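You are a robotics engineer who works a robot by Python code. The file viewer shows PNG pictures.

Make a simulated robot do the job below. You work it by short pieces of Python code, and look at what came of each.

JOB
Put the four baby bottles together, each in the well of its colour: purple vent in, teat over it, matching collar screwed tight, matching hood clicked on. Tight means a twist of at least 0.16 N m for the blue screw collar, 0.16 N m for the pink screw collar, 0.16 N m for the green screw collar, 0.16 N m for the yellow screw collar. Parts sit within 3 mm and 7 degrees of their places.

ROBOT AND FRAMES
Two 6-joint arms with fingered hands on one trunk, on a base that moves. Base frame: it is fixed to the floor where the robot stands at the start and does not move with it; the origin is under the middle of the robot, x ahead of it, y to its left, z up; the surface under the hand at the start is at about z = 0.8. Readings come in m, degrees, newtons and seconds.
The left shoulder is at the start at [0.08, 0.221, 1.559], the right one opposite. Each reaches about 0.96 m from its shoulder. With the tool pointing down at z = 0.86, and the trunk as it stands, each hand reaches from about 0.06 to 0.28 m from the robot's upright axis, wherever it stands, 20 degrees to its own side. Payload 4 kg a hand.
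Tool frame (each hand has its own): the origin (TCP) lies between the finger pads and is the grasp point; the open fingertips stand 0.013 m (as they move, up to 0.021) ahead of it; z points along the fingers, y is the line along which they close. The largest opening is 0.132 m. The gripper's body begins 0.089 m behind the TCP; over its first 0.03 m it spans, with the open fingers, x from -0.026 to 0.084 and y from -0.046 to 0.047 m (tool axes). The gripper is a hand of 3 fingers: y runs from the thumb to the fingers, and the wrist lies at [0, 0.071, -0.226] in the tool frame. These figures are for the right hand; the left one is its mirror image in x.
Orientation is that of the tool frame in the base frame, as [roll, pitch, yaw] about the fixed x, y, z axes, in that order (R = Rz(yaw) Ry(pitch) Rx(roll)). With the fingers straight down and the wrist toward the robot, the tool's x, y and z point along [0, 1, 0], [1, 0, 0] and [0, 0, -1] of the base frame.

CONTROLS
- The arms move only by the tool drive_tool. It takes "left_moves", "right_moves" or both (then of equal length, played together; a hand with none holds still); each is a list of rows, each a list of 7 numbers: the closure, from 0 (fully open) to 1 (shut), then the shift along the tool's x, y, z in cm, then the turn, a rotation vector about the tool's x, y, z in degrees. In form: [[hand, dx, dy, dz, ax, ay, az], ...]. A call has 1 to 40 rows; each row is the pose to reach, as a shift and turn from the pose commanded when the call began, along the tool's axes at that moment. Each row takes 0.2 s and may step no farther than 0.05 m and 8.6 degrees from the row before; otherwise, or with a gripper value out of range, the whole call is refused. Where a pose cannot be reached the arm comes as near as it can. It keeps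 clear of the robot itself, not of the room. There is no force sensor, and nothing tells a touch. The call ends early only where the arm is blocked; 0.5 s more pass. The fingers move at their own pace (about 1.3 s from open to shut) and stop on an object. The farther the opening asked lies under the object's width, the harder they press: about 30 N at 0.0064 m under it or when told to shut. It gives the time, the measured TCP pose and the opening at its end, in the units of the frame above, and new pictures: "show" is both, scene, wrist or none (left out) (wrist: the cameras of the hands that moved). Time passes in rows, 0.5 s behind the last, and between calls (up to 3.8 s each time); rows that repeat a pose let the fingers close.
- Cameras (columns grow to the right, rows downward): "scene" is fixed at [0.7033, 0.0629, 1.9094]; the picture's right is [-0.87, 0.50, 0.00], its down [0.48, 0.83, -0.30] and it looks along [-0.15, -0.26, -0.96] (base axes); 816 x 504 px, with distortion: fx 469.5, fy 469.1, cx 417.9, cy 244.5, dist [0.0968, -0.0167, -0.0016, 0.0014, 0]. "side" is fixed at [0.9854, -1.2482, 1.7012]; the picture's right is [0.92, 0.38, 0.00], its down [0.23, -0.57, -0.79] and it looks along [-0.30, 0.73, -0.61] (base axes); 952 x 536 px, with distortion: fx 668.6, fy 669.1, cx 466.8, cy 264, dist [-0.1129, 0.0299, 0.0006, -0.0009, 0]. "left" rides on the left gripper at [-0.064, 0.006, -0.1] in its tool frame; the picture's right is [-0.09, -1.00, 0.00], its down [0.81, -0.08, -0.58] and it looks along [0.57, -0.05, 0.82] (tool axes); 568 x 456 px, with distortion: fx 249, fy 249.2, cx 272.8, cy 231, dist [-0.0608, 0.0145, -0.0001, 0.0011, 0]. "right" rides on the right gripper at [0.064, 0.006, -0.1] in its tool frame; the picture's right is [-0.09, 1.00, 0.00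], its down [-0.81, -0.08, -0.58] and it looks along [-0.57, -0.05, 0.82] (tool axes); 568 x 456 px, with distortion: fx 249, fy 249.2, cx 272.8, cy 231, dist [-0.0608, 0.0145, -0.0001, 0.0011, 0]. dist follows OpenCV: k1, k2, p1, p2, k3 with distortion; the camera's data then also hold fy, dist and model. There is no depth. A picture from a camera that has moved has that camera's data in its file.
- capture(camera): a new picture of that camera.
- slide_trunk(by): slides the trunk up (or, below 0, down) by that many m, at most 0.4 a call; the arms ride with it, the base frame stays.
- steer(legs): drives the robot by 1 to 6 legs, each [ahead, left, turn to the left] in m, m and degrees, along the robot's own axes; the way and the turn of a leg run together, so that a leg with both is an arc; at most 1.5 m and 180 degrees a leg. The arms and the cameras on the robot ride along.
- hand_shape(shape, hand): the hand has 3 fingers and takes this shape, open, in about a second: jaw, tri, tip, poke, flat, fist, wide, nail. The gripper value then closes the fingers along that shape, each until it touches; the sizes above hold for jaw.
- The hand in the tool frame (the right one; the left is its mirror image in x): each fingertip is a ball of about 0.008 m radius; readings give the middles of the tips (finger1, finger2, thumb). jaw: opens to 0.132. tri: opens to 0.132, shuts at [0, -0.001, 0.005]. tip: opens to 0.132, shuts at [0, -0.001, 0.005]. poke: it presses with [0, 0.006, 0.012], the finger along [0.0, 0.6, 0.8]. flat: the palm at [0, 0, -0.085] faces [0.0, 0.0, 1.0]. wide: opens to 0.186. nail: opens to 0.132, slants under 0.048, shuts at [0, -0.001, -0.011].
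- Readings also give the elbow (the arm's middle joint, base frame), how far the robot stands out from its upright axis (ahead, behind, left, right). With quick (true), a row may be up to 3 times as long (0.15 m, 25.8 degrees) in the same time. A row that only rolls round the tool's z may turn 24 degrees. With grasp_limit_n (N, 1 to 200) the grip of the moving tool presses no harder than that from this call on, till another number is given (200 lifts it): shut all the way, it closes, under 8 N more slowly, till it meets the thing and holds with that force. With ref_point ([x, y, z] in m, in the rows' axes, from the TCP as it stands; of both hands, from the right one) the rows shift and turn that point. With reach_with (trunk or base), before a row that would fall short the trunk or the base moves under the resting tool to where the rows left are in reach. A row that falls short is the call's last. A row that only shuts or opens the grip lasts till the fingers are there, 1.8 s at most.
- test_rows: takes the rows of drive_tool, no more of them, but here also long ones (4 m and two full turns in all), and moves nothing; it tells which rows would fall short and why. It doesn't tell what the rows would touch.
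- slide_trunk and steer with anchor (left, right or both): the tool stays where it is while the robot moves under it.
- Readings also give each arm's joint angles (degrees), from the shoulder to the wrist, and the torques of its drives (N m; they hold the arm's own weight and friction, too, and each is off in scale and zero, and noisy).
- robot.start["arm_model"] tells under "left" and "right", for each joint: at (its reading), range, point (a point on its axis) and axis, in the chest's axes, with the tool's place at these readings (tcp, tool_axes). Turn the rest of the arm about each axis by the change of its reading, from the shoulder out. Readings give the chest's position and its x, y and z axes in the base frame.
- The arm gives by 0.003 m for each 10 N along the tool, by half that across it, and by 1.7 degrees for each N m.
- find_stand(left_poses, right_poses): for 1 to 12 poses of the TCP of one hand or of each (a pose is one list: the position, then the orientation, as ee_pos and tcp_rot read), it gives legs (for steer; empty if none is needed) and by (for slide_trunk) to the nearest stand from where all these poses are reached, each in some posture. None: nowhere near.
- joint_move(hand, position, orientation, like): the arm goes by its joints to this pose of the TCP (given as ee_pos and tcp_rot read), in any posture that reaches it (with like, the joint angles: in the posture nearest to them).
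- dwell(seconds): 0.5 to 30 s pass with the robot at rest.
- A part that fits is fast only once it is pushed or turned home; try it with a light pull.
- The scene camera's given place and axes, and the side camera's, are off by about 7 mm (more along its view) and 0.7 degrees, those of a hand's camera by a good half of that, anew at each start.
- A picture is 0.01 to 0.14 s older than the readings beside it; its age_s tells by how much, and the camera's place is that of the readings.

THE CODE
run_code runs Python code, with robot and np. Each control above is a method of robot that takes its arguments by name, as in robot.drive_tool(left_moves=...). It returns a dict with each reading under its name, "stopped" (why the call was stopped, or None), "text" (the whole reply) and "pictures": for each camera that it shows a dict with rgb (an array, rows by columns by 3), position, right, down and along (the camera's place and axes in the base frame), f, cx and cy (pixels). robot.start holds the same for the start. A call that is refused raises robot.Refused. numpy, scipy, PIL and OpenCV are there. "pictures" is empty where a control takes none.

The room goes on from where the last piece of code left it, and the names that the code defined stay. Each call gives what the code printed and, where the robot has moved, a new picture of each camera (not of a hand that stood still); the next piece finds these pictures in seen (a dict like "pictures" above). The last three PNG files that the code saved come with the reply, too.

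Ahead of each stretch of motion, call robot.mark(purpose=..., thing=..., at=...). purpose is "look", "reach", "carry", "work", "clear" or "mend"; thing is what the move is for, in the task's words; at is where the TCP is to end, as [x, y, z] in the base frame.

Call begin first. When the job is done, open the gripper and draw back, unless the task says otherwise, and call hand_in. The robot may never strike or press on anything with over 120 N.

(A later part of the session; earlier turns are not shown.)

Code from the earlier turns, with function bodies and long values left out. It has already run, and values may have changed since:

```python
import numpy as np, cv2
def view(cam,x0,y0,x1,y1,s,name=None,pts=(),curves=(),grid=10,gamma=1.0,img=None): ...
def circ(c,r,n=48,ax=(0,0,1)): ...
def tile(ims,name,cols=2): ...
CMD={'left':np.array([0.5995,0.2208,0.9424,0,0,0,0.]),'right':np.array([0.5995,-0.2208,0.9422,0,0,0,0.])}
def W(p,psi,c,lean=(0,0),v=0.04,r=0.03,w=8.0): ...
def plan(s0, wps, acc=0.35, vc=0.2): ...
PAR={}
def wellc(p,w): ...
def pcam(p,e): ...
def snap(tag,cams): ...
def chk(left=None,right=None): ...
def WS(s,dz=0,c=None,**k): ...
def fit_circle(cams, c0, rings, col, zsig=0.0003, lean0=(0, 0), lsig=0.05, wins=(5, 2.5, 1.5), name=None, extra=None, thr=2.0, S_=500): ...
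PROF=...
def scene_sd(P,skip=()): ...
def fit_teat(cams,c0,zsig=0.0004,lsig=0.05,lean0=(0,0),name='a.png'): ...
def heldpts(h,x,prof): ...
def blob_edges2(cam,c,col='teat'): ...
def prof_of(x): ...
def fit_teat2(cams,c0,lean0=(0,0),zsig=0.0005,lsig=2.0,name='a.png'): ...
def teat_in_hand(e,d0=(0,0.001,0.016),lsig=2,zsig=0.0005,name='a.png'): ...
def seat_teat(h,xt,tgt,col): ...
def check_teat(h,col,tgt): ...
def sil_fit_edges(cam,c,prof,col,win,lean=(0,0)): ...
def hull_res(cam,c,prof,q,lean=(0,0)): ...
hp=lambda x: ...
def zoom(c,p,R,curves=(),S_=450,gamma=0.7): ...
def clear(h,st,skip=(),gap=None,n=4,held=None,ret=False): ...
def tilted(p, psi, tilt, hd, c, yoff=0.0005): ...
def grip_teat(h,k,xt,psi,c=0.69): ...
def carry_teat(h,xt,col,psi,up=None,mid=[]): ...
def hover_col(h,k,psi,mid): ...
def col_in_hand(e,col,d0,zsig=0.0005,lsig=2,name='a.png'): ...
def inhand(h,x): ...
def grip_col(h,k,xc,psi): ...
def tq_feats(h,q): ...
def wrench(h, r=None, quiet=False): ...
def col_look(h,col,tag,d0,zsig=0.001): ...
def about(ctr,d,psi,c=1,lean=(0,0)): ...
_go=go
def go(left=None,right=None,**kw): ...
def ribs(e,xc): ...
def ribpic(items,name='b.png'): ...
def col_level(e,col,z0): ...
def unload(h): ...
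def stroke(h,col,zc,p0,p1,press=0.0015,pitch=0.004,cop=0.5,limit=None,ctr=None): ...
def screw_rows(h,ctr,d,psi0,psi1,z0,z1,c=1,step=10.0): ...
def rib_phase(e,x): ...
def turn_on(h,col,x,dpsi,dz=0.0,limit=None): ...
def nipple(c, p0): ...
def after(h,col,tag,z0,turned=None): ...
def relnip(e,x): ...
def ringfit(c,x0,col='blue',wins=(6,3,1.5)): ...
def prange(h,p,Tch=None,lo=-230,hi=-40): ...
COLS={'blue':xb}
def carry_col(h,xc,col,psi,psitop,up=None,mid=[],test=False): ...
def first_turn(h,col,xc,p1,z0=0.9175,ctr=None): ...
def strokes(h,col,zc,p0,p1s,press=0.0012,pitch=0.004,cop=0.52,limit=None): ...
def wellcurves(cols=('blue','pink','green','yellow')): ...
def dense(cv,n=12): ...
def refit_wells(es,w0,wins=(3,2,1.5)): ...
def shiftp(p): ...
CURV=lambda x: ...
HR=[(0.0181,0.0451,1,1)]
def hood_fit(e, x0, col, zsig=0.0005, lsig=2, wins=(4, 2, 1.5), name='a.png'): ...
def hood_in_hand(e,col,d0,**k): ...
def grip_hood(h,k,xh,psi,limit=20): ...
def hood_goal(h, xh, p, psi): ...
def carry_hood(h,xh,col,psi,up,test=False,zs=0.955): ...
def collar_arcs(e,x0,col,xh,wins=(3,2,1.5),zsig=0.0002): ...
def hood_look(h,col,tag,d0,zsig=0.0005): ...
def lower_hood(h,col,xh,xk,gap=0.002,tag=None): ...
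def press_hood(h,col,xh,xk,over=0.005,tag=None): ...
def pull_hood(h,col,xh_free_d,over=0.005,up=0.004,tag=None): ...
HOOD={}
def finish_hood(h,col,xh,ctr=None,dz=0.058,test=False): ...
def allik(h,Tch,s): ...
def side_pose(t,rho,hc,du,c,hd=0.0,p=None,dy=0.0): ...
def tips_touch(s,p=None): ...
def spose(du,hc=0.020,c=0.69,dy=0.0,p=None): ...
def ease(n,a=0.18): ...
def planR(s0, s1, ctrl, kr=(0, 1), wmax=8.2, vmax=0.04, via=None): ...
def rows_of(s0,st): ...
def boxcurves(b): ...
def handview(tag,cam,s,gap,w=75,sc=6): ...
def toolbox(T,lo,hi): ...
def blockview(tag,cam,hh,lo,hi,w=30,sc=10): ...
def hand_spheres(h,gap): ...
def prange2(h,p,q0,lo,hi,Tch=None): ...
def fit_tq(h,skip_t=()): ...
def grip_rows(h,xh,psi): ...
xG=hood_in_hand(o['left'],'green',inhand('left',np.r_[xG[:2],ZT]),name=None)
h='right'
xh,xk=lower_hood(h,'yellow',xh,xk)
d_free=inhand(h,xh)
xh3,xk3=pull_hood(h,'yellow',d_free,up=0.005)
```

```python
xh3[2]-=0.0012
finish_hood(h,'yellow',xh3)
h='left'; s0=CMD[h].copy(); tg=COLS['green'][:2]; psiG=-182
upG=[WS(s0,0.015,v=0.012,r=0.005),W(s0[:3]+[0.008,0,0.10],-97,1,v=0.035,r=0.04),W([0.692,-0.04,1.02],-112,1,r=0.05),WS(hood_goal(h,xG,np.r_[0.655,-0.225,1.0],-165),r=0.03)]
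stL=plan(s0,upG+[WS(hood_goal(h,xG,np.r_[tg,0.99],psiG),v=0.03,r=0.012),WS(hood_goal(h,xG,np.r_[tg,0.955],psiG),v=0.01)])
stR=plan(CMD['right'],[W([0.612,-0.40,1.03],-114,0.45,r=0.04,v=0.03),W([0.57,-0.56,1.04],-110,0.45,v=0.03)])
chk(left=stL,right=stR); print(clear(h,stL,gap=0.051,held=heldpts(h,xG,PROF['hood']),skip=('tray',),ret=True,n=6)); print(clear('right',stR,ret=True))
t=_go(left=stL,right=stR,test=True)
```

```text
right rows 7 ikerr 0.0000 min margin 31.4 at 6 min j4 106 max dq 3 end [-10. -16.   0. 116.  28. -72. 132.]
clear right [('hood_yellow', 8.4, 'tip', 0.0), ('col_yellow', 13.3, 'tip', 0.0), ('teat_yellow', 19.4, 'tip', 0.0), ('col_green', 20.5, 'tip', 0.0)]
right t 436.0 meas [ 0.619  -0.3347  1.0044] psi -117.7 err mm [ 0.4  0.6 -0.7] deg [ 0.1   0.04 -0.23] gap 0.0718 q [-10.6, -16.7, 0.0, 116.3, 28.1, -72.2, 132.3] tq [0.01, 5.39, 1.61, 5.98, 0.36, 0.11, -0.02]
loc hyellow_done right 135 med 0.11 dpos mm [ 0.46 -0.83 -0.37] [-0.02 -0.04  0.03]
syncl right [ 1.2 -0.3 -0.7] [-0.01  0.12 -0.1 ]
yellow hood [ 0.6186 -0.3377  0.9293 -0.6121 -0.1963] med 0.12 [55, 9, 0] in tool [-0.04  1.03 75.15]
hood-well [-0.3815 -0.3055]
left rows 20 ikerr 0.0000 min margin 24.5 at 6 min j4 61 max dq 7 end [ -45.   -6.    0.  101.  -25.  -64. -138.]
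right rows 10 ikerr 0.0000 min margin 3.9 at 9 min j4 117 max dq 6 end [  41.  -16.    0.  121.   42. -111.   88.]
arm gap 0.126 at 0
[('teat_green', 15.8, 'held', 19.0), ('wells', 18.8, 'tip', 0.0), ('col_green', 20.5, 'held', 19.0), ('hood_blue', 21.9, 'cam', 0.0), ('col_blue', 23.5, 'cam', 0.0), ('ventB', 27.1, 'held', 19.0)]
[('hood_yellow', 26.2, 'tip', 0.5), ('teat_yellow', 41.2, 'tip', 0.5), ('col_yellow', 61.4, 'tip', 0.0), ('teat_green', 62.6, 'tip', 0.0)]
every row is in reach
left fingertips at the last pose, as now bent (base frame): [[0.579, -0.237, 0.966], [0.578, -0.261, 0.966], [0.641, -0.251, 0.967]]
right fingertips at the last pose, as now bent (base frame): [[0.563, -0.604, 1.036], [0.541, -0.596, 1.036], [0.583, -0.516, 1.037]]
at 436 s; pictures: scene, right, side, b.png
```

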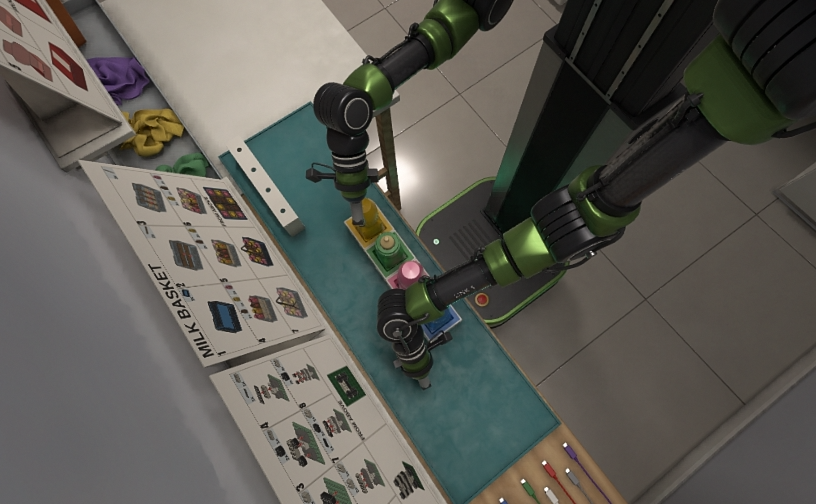

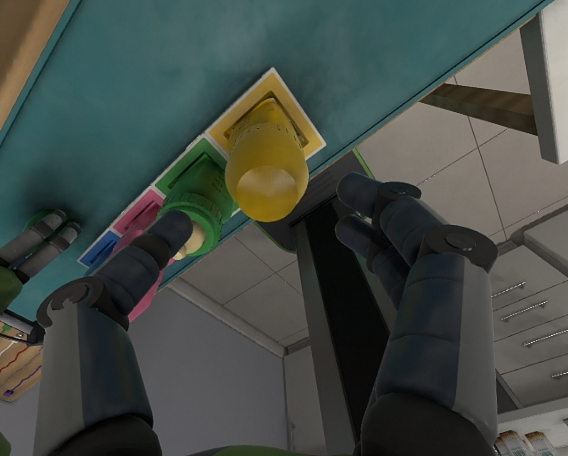

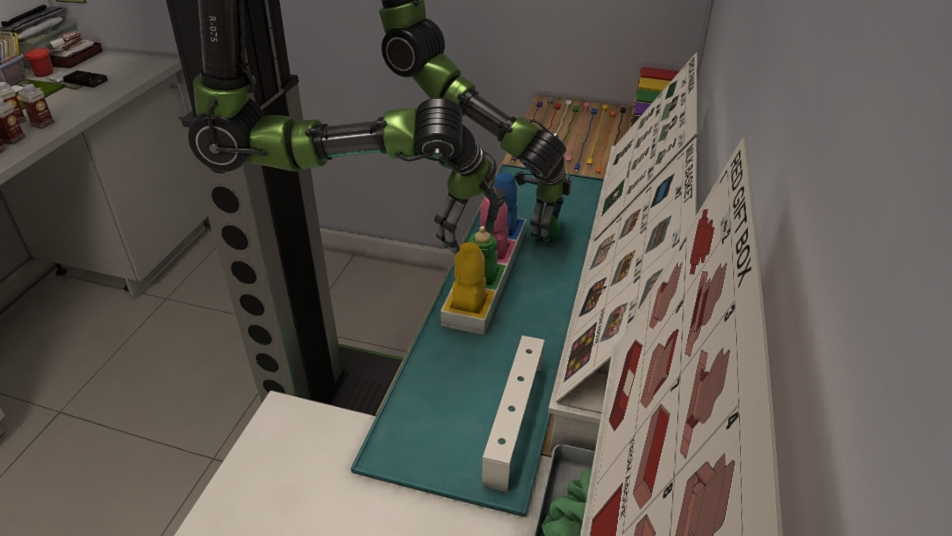

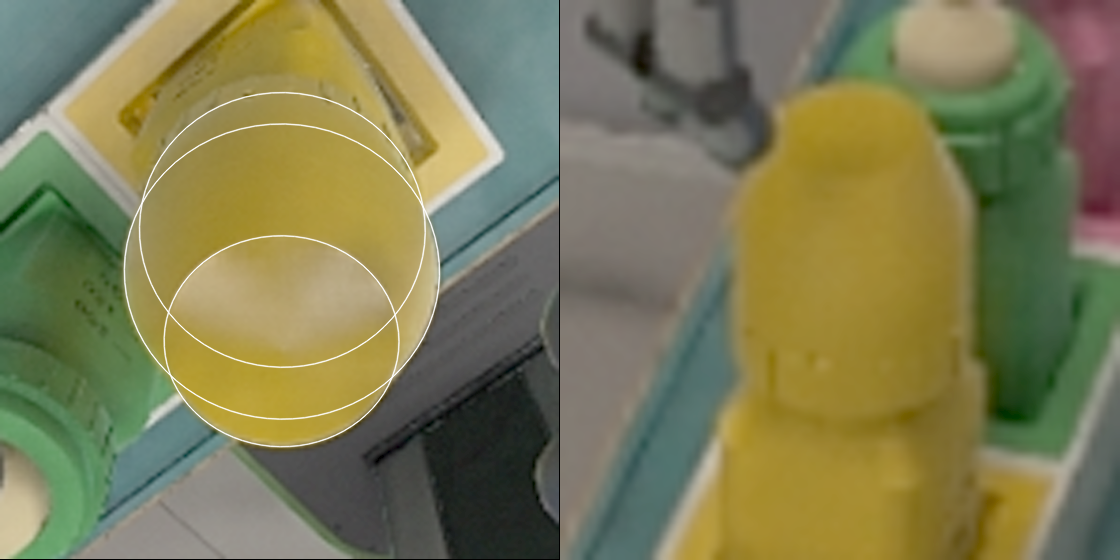

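```python
stR=plan(CMD['right'],[W([0.612,-0.40,1.03],-119,0.45,r=0.04,v=0.03),W([0.57,-0.55,1.035],-122,0.45,v=0.03)])
chk(left=stL,right=stR); d0=inhand('left',xG)
robot.mark(purpose='carry',thing='green hood',at=[tg[0],tg[1],0.9455])
r=go(left=stL,right=stR)
xh,xk=hood_look('left','green','hgreen_near',d0)
```

```text
left rows 20 ikerr 0.0000 min margin 24.5 at 6 min j4 61 max dq 7 end [ -45.   -6.    0.  101.  -25.  -64. -138.]
right rows 9 ikerr 0.0000 min margin 13.7 at 8 min j4 117 max dq 7 end [  40.  -20.    0.  123.   41. -101.   97.]
arm gap 0.128 at 0
left t 441.3 meas [ 0.6117 -0.2489  0.9701] psi -182.1 err mm [-0.3  1.7 -0.9] deg [-0.1  -0.03  0.19] gap 0.0479 q [-45.1, -6.5, 0.0, 101.5, -24.6, -64.2, -138.3] tq [-0.07, 8.0, 1.97, 6.7, -0.25, 0.42, -0.02]
right t 441.3 meas [ 0.5688 -0.5481  1.0359] psi -122.0 err mm [-1.2  1.9  0.9] deg [0. 0. 0.] gap 0.0718 q [39.9, -20.7, 0.0, 124.2, 40.9, -101.5, 97.4] tq [0.32, 2.98, 1.8, 5.44, 0.7, -0.04, -0.04]
loc hgreen_near left 221 med 0.18 dpos mm [-0.3  -1.13  0.14] [ 0.06 -0.   -0.  ]
syncl left [-1.9  0.6 -0.4] [-0.07  0.08  0.1 ]
green hood [ 0.6091 -0.2504  0.9547  0.1778  0.6371] med 0.12 [48, 7, 9] in tool [ 0.5   0.55 15.89]
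wrench left F [ 0.1 -0.6 -1.1] Mz -0.013 (se Fz 1.3 Mz 0.082) dtq [-0.77 -0.08 -0.43  0.09  0.06  0.04]
collar arcs [ 0.6106 -0.2505  0.913 ] med 0.28 [1, 16, 14]
hood-collar mm [-1.4919  0.0373 26.1247] collar-COLS [-0.1867  0.4865  0.038 ]
at 441 s; pictures: scene, right, left, side, a.png
```

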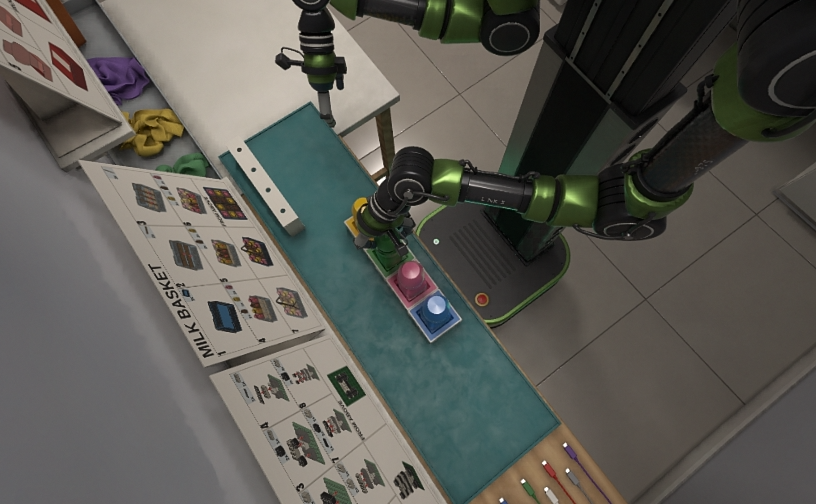

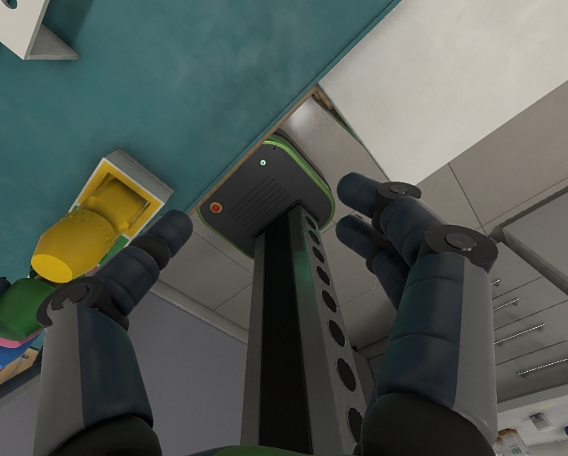

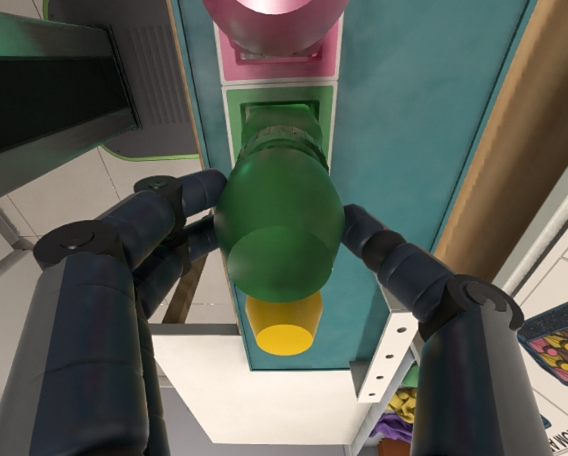

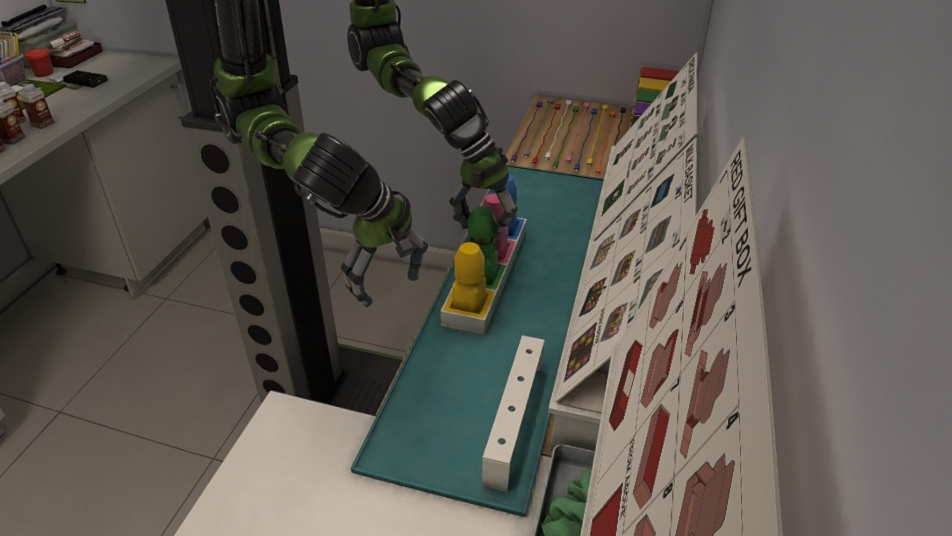

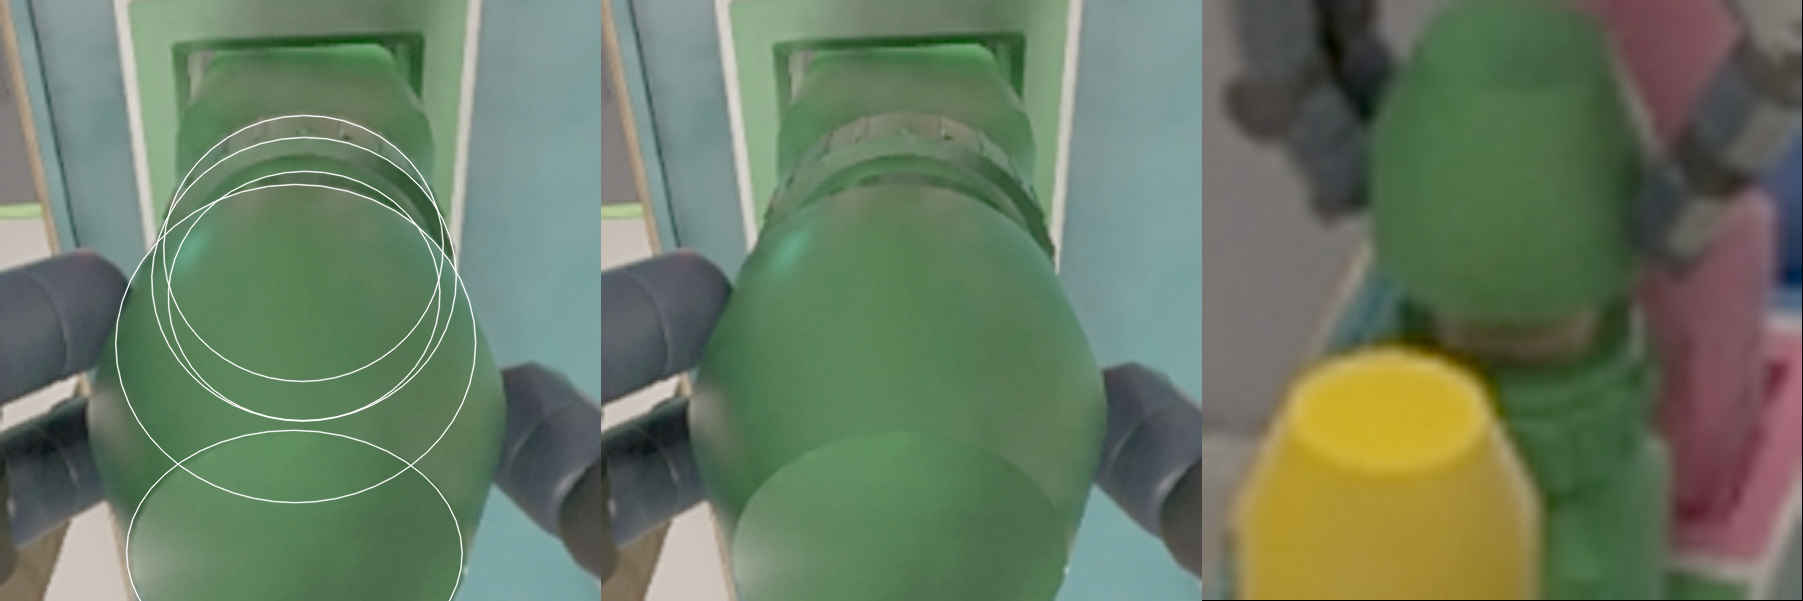

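```python
xk_=xk.copy(); xk_[0]-=0.0004
xh,xk=lower_hood('left','green',xh,xk_,gap=0.003)
```

```text
left rows 5 ikerr 0.0000 min margin 34.0 at 0 min j4 97 max dq 1 end [ -45.   -6.    0.   97.  -26.  -60. -136.]
left t 442.8 meas [ 0.612  -0.249   0.9481] psi -182.1 err mm [1.  0.9 0.7] deg [-0.02  0.23 -0.18] gap 0.0479 q [-45.5, -6.5, 0.0, 97.5, -26.4, -60.3, -135.7] tq [0.25, 8.12, 1.05, 7.18, -0.34, 0.34, -0.06]
loc hgreen_on left 215 med 0.15 dpos mm [ 0.17 -0.74  0.32] [ 0.03 -0.01  0.  ]
syncl left [ 0.  -0.2 -0.1] [-0.01  0.25 -0.34]
green hood [ 0.6104 -0.2507  0.9314  0.1863 -0.3283] med 0.12 [62, 4, 9] in tool [ 0.56  0.54 15.87]
wrench left F [-0.2 -0.   0.6] Mz 0.005 (se Fz 1.4 Mz 0.083) dtq [-0.45  0.31  0.12 -0.02 -0.    0.01]
collar arcs [ 0.6101 -0.25    0.913 ] med 0.15 [1, 8, 0]
hood-collar mm [ 0.2656 -0.6442  2.883 ] collar-COLS [-0.1159  0.4528 -0.    ]
at 443 s; pictures: scene, left, side, a.png
```

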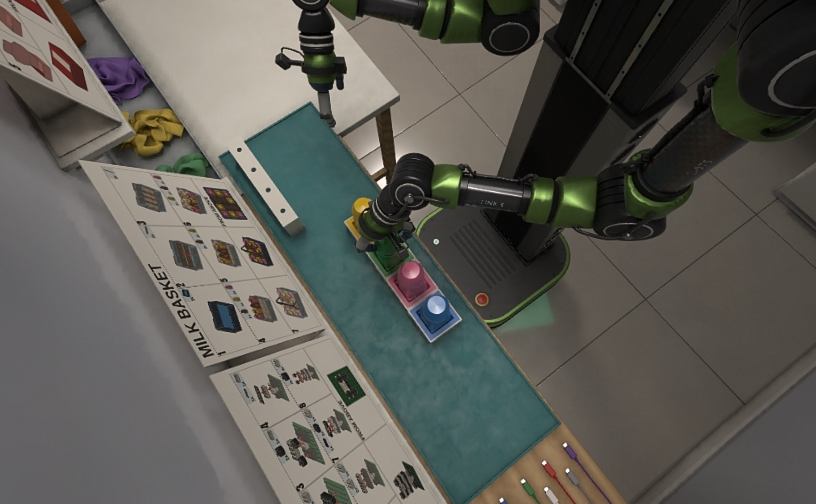

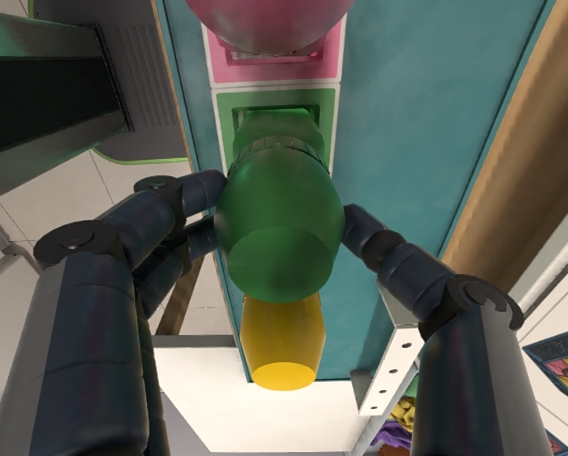

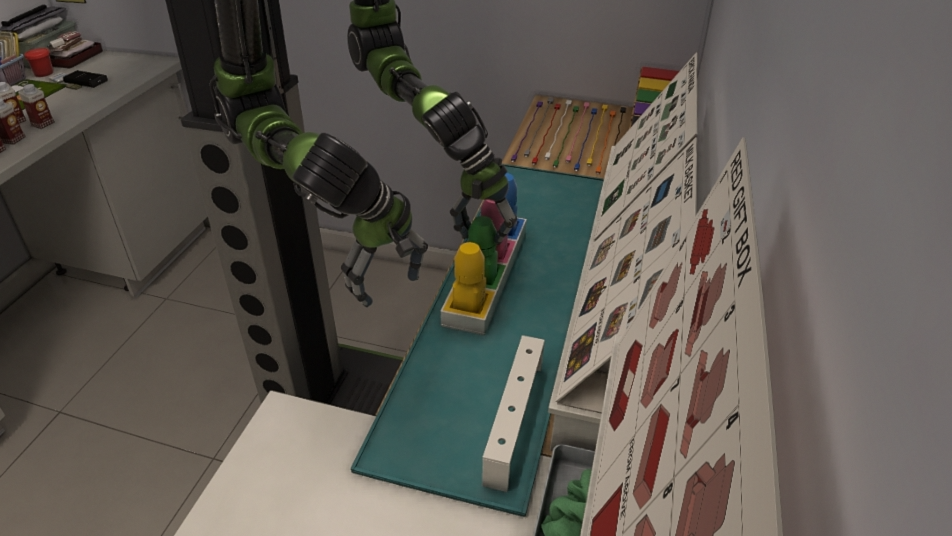

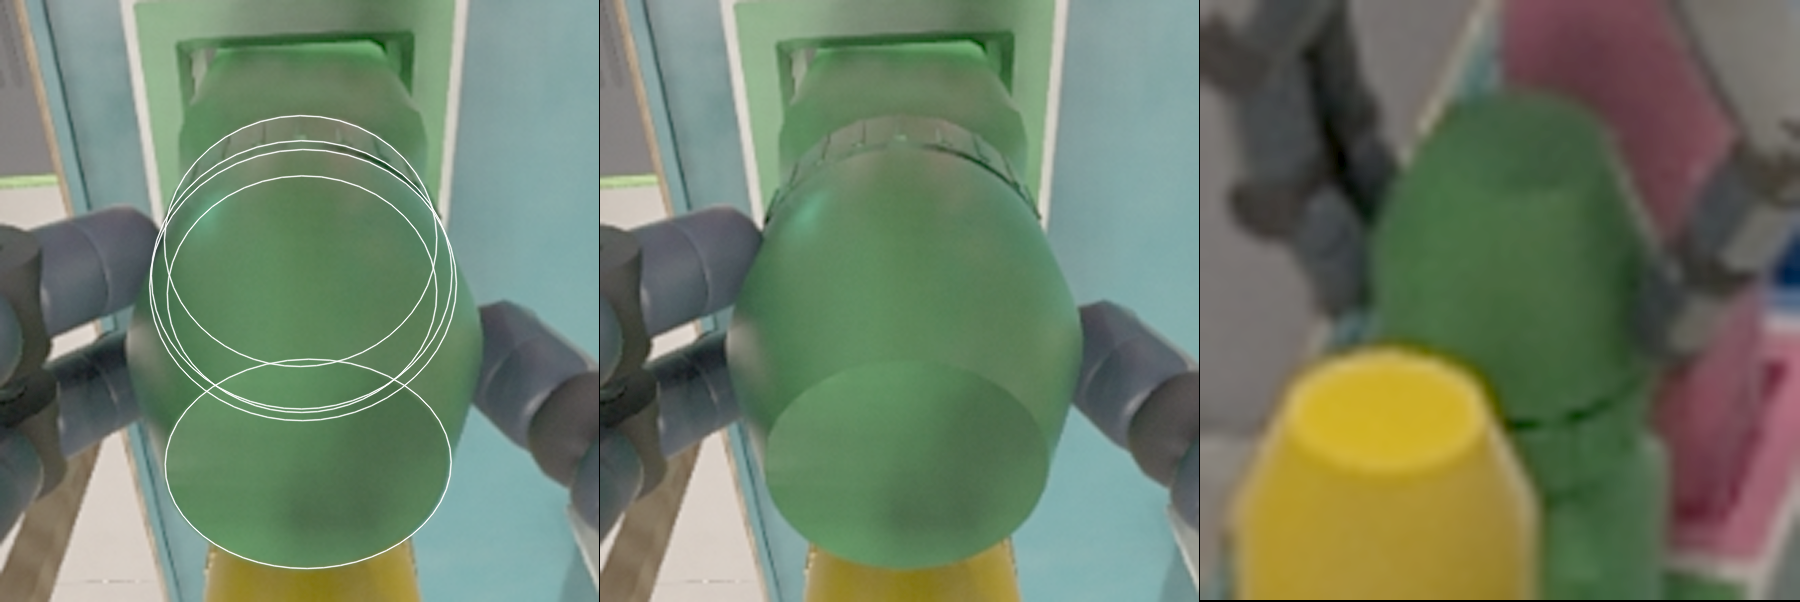

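```python
h='left'; d_free=inhand(h,xh); xk_=xk.copy(); xk_[:2]=0.5*(xk[:2]+xh[:2])
xh2,xk2=press_hood(h,'green',xh,xk_)
```

```text
left t 444.0 meas [ 0.6111 -0.2501  0.9448] psi -182.1 err mm [ 0.1 -0.4  5.4] deg [-0.01 -0.32 -0.05] gap 0.048 q [-45.0, -6.4, 0.0, 96.8, -25.9, -59.4, -135.8] tq [-0.4, 4.07, 1.49, 3.02, 0.17, 0.28, 0.21]
[[-0.0119, 0.032, 0.0047], [0.0128, 0.0319, 0.0056], [0.0002, -0.0323, 0.003]]
loc hgreen_press left 223 med 0.18 dpos mm [ 0.22 -0.29 -0.2 ] [ 0.02 -0.02  0.02]
syncl left [ 0.6 -0.2  4.8] [-0.04 -0.35  0.01]
green hood [ 0.6108 -0.2505  0.9292  0.2718  0.1305] med 0.14 [63, 2, 11] in tool [ 0.42  0.52 14.96]
wrench left F [  1.4  -2.1 -11.7] Mz 0.138 (se Fz 1.4 Mz 0.083) dtq [-1.1  -3.67 -4.02  0.51 -0.07  0.28]
collar arcs [ 0.6103 -0.2506  0.913 ] med 0.01 [1, 0, 0]
hood-collar mm [0.5243 0.0807 0.6721] collar-COLS [ 0.0753 -0.0753  0.0001]
at 444 s; pictures: scene, left, side, a.png
```

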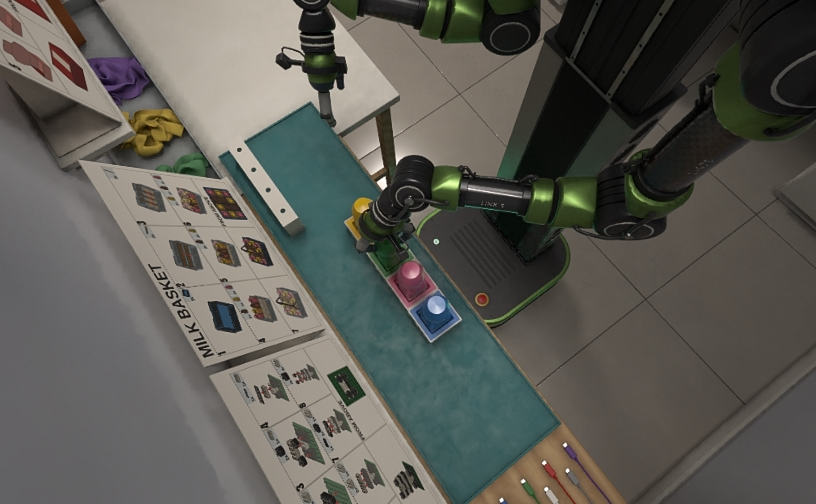

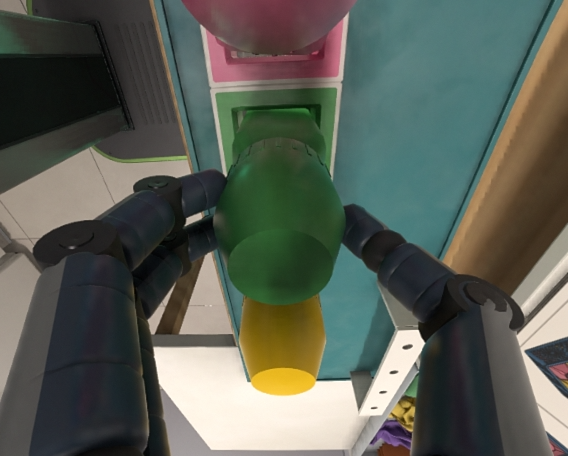

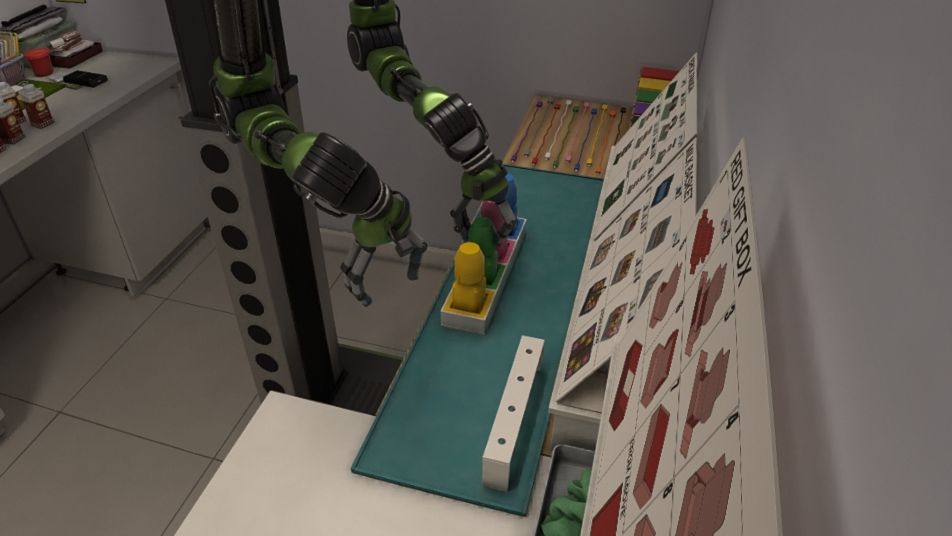

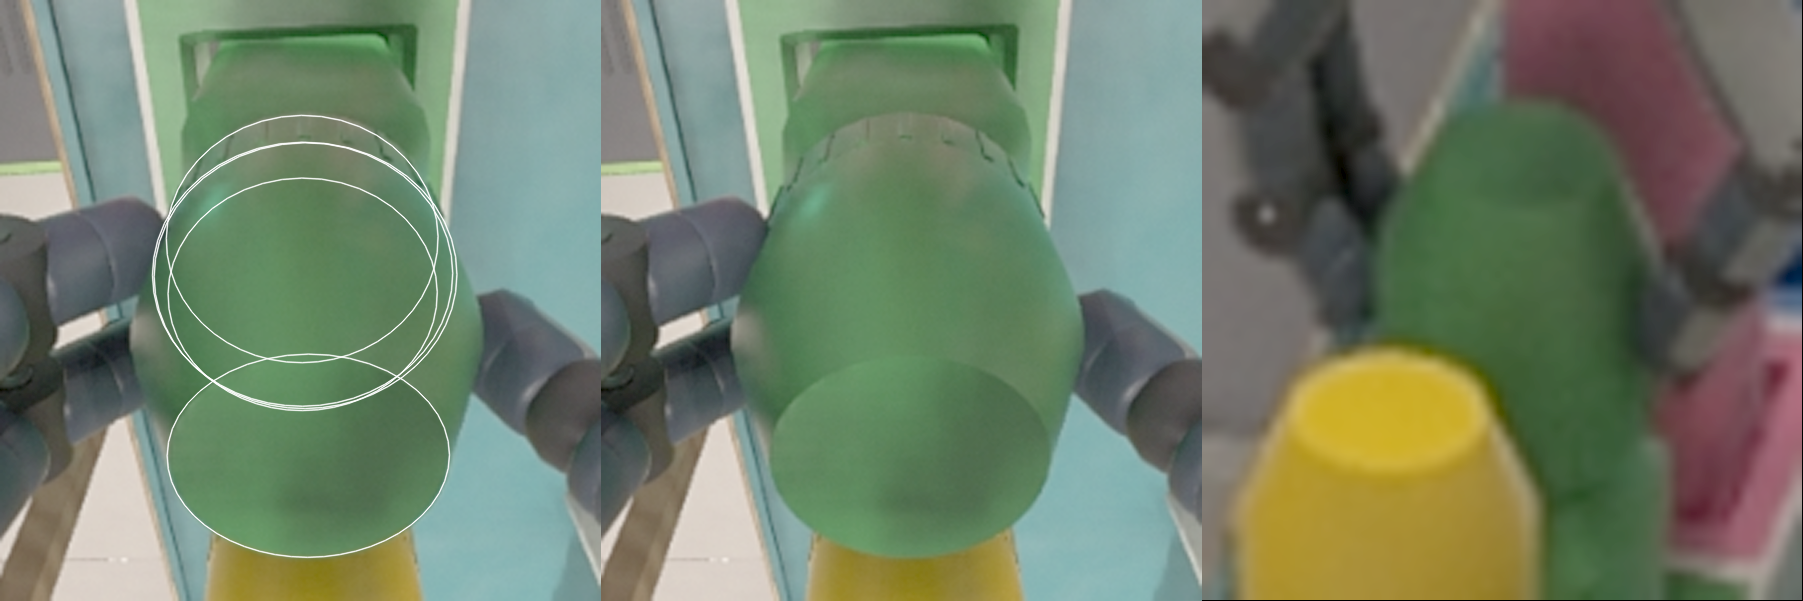

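```python
xh3,xk3=pull_hood(h,'green',d_free,up=0.005)
```

```text
left t 445.1 meas [ 0.6098 -0.2494  0.9509] psi -182.1 err mm [-1.2  0.3  1.5] deg [-0.01 -0.22 -0.05] gap 0.048 q [-45.2, -6.7, 0.0, 98.1, -25.8, -60.5, -136.1] tq [0.22, 8.08, 0.88, 7.02, -0.25, 0.43, -0.14]
loc hgreen_pull left 222 med 0.16 dpos mm [-0.28 -0.11  0.36] [ 0.06 -0.02  0.02]
syncl left [-0.6 -0.2  0.3] [-0.05 -0.21 -0.01]
green hood [ 0.6099 -0.2505  0.9338  0.4635 -0.0953] med 0.13 [56, 3, 10] in tool [ 0.41  0.24 15.89]
wrench left F [-0.2 -0.4  0.1] Mz -0.131 (se Fz 1.4 Mz 0.083) dtq [-0.48  0.38 -0.03  0.09  0.08 -0.07]
collar arcs [ 0.6105 -0.2507  0.913 ] med 0.04 [2, 3, 0]
hood-collar mm [-0.574   0.1706  5.2218] collar-COLS [ 0.2633 -0.1944  0.0041]
at 445 s; pictures: scene, left, side, a.png
```

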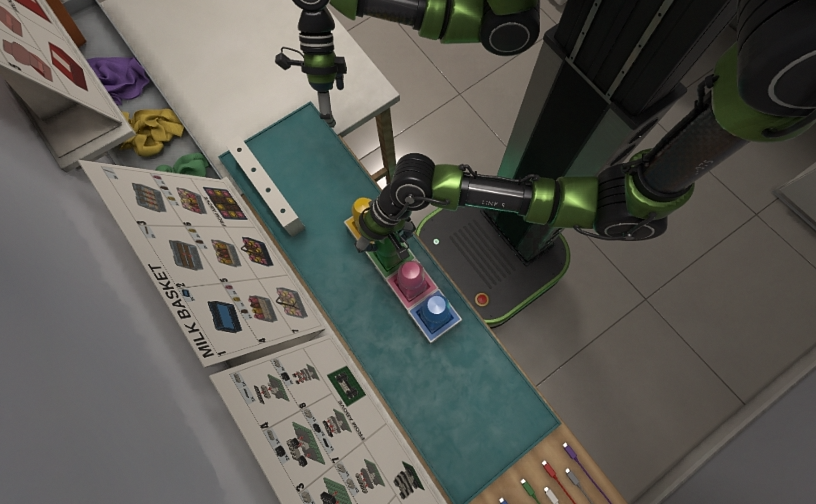

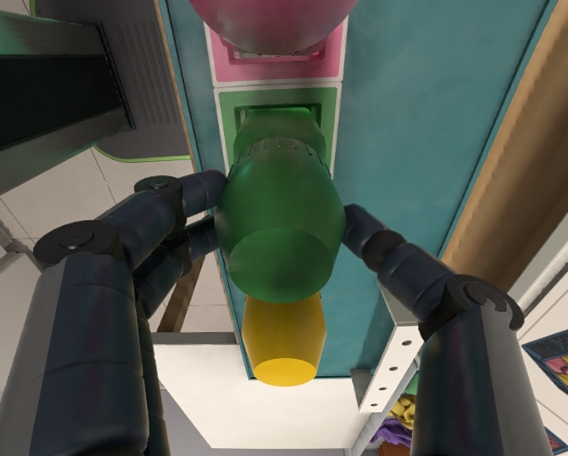

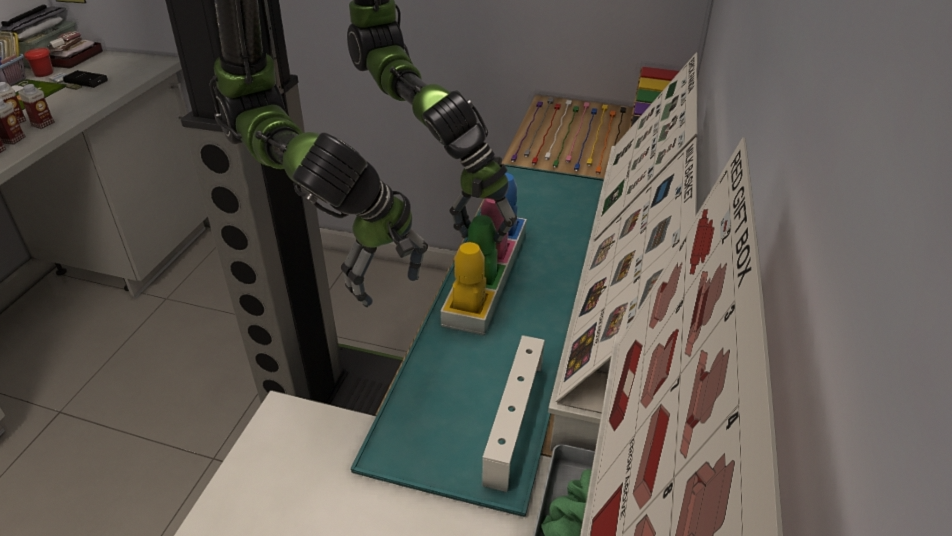

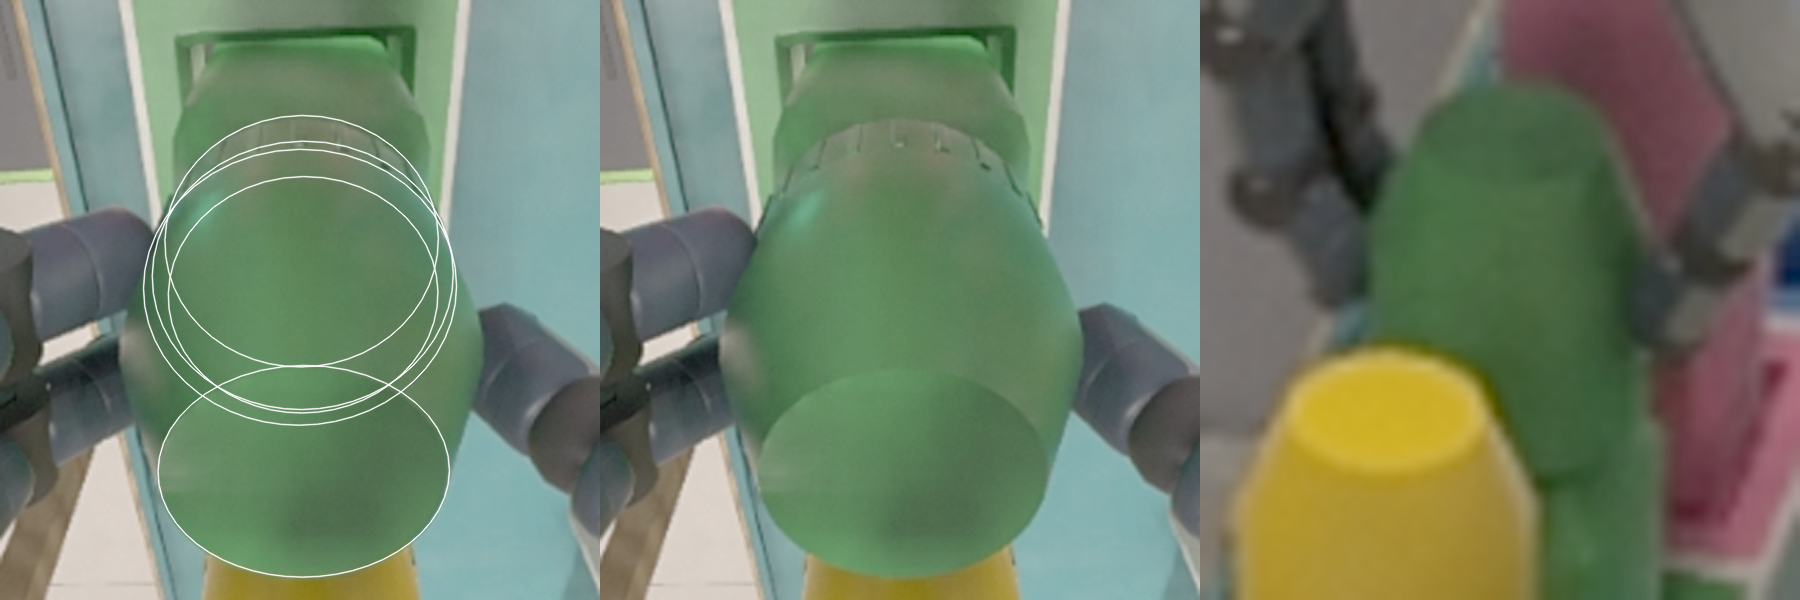

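```python
xh3[2]-=0.0005
finish_hood(h,'green',xh3)
st=plan(CMD[h],[W([0.60,-0.22,1.05],-176,0.4,r=0.04,v=0.03),W([0.55,0.02,1.07],-140,0.25,v=0.035)])
chk(left=st); cl=clear(h,st,ret=True); print(cl); assert cl[0][1]>10
robot.mark(purpose='clear',thing='green hood',at=st[-1][:3].tolist())
r=go(left=st)
o=snap('final',['scene','side','left','right'])
```

```text
left rows 7 ikerr 0.0000 min margin 31.4 at 6 min j4 97 max dq 3 end [ -45.   -6.    0.  106.  -24.  -68. -141.]
clear left [('hood_green', 9.0, 'tip', 0.0), ('col_green', 11.2, 'tip', 0.0), ('teat_green', 17.8, 'tip', 0.0), ('ventB', 19.3, 'tip', 0.0)]
left t 447.9 meas [ 0.6108 -0.2487  1.0021] psi -182.1 err mm [ 0.2  0.8 -0.1] deg [ 0.03 -0.01  0.05] gap 0.0719 q [-45.0, -6.8, 0.0, 107.0, -23.8, -68.4, -140.4] tq [0.86, 8.58, 1.08, 7.33, -0.27, 0.24, -0.05]
loc hgreen_done left 251 med 0.19 dpos mm [-0.4   0.83  0.6 ] [ 0.03 -0.03  0.02]
syncl left [-0.   0.6 -0.4] [ 0.04 -0.01  0.09]
green hood [ 0.6101 -0.2499  0.9293  0.0844  0.1598] med 0.17 [46, 2, 5] in tool [ 0.35 -0.31 72.56]
hood-well [-0.325  -0.1782]
left rows 11 ikerr 0.0000 min margin 14.9 at 10 min j4 108 max dq 6 end [  -4.  -24.    0.  132.  -24.  -76. -143.]
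arm gap 0.191 at 0
[('hood_green', 32.7, 'tip', 0.0), ('teat_green', 49.7, 'tip', 0.0), ('hood_pink', 60.3, 'tip', 0.0), ('col_green', 66.1, 'tip', 0.0)]
left t 450.9 meas [0.5504 0.0211 1.0734] psi -140.2 err mm [0.4 1.1 3.4] deg [-0.2   0.09  0.2 ] gap 0.0977 q [-3.9, -24.4, 0.0, 132.8, -24.0, -76.2, -143.3] tq [0.13, 1.44, 1.04, 6.16, -0.3, 0.36, -0.05]
at 451 s; pictures: scene, left, side, b.png
```

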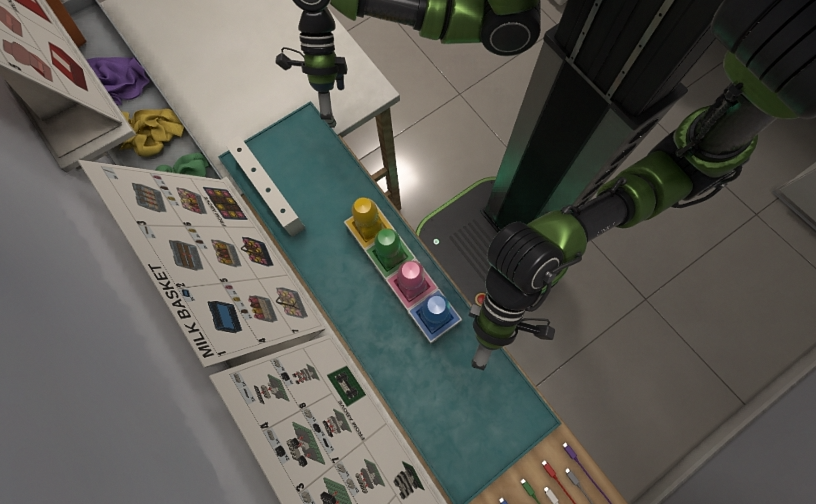

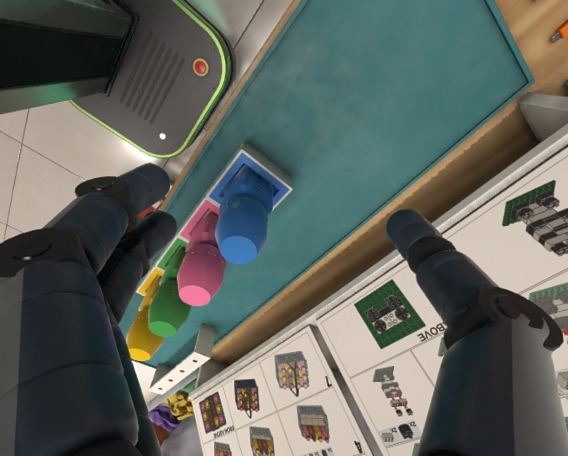

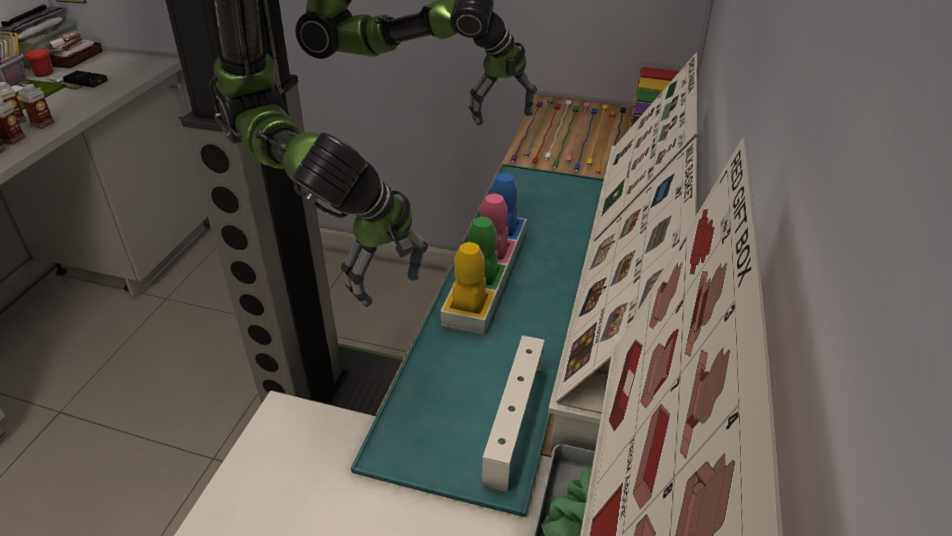

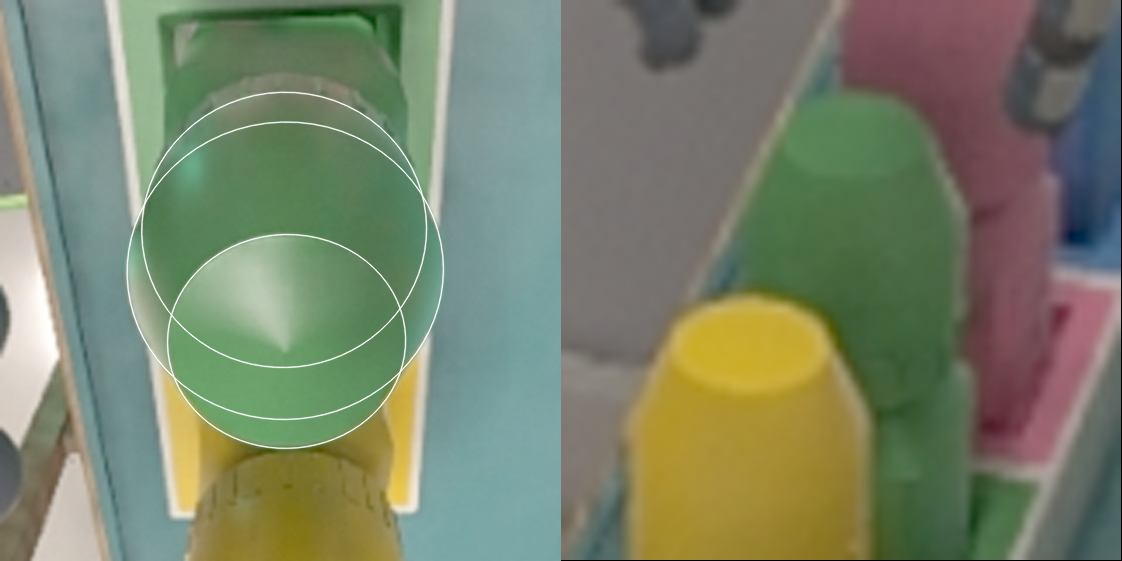

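```python
refit_wells([o['scene'],o['side'],o['left']],PAR['wells'][:3],wins=(2,1.5))
cams=[pcam(PAR,o[k]) for k in('scene','side','left')]; res={}
for col in('blue','pink','green','yellow'):
    x=fit_circle(cams,HOOD[col][:3],HR,col,zsig=0.003,wins=(2,1.5)); res[col]=x
    print('  ',col,'offset from well mm',np.round((x[:2]-wellc(PAR,col)[:2])*1e3,1),'top z %.4f'%(x[2]+0.0451))
cv=[circ(res[k][:3]+[0,0,0.0451],0.0181) for k in res]
tile([view(cams[1],425,160,545,345,4.5,curves=cv,grid=0,gamma=0.7),view(cams[2],110,130,310,375,3.4,curves=cv,grid=0,gamma=0.7),view(cams[0],335,185,475,355,4.5,curves=cv,grid=0,gamma=0.7)],'a.png',3)
p0=robot.start['pictures']; print(list(p0))
tile([p0['scene']['rgb'],o['scene']['p']['rgb']],'b.png',2)
```

```text
wells [ 0.6016 -0.1616  5.6024] shift [ 1.3805  8.9895 -0.669 ] [('scene', 311, 0.2), ('side', 346, 0.17), ('left', 325, 0.15)] [array([-0.5, -0.2, -0.1])]
blue circle [ 0.593  -0.0738  0.9298 -0.003  -0.0017] med 0.13 [0, 73, 72]
   blue offset from well mm [-0.   0.1] top z 0.9749
pink circle [ 0.6017 -0.1617  0.9299 -0.0025 -0.0016] med 0.09 [56, 73, 73]
   pink offset from well mm [ 0.1 -0.2] top z 0.9750
green circle [ 0.61   -0.2495  0.9299 -0.0017 -0.0008] med 0.12 [26, 68, 72]
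   green offset from well mm [-0.2 -0.3] top z 0.9750
yellow circle [ 0.6189 -0.337   0.9299 -0.0002 -0.0014] med 0.12 [55, 73, 61]
   yellow offset from well mm [ 0.1 -0.2] top z 0.9750
['scene', 'right', 'left', 'side']
at 451 s; pictures: b.png
```

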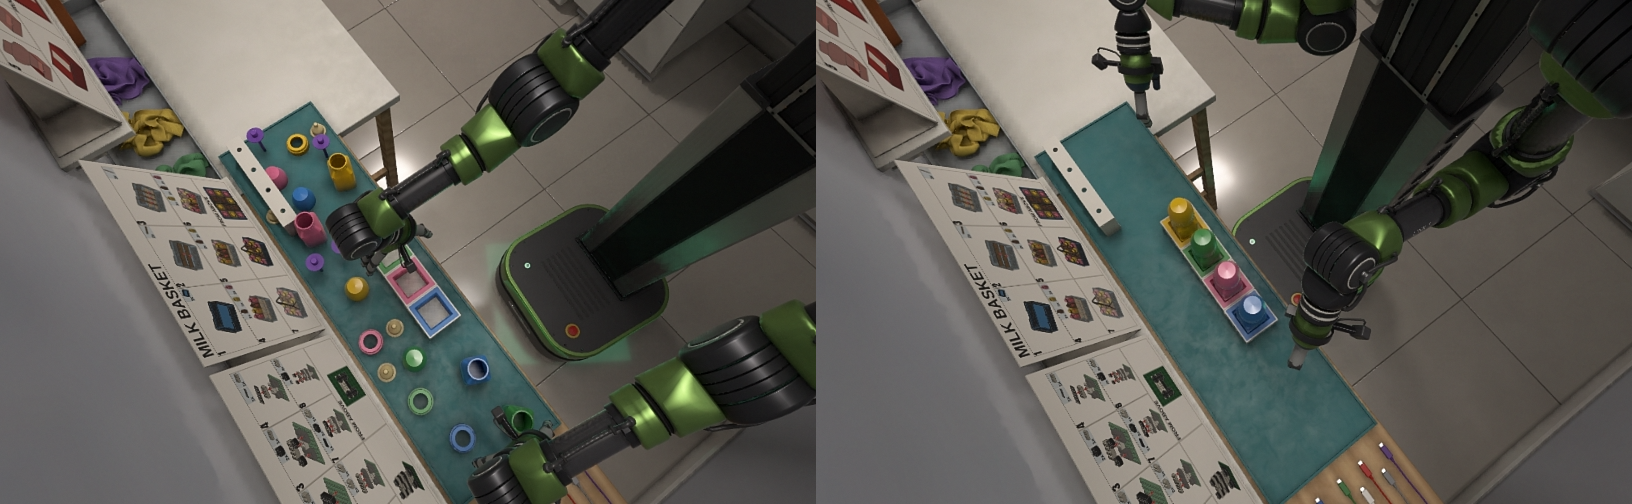

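Request:
hand_in()

```text
Handed in.
```

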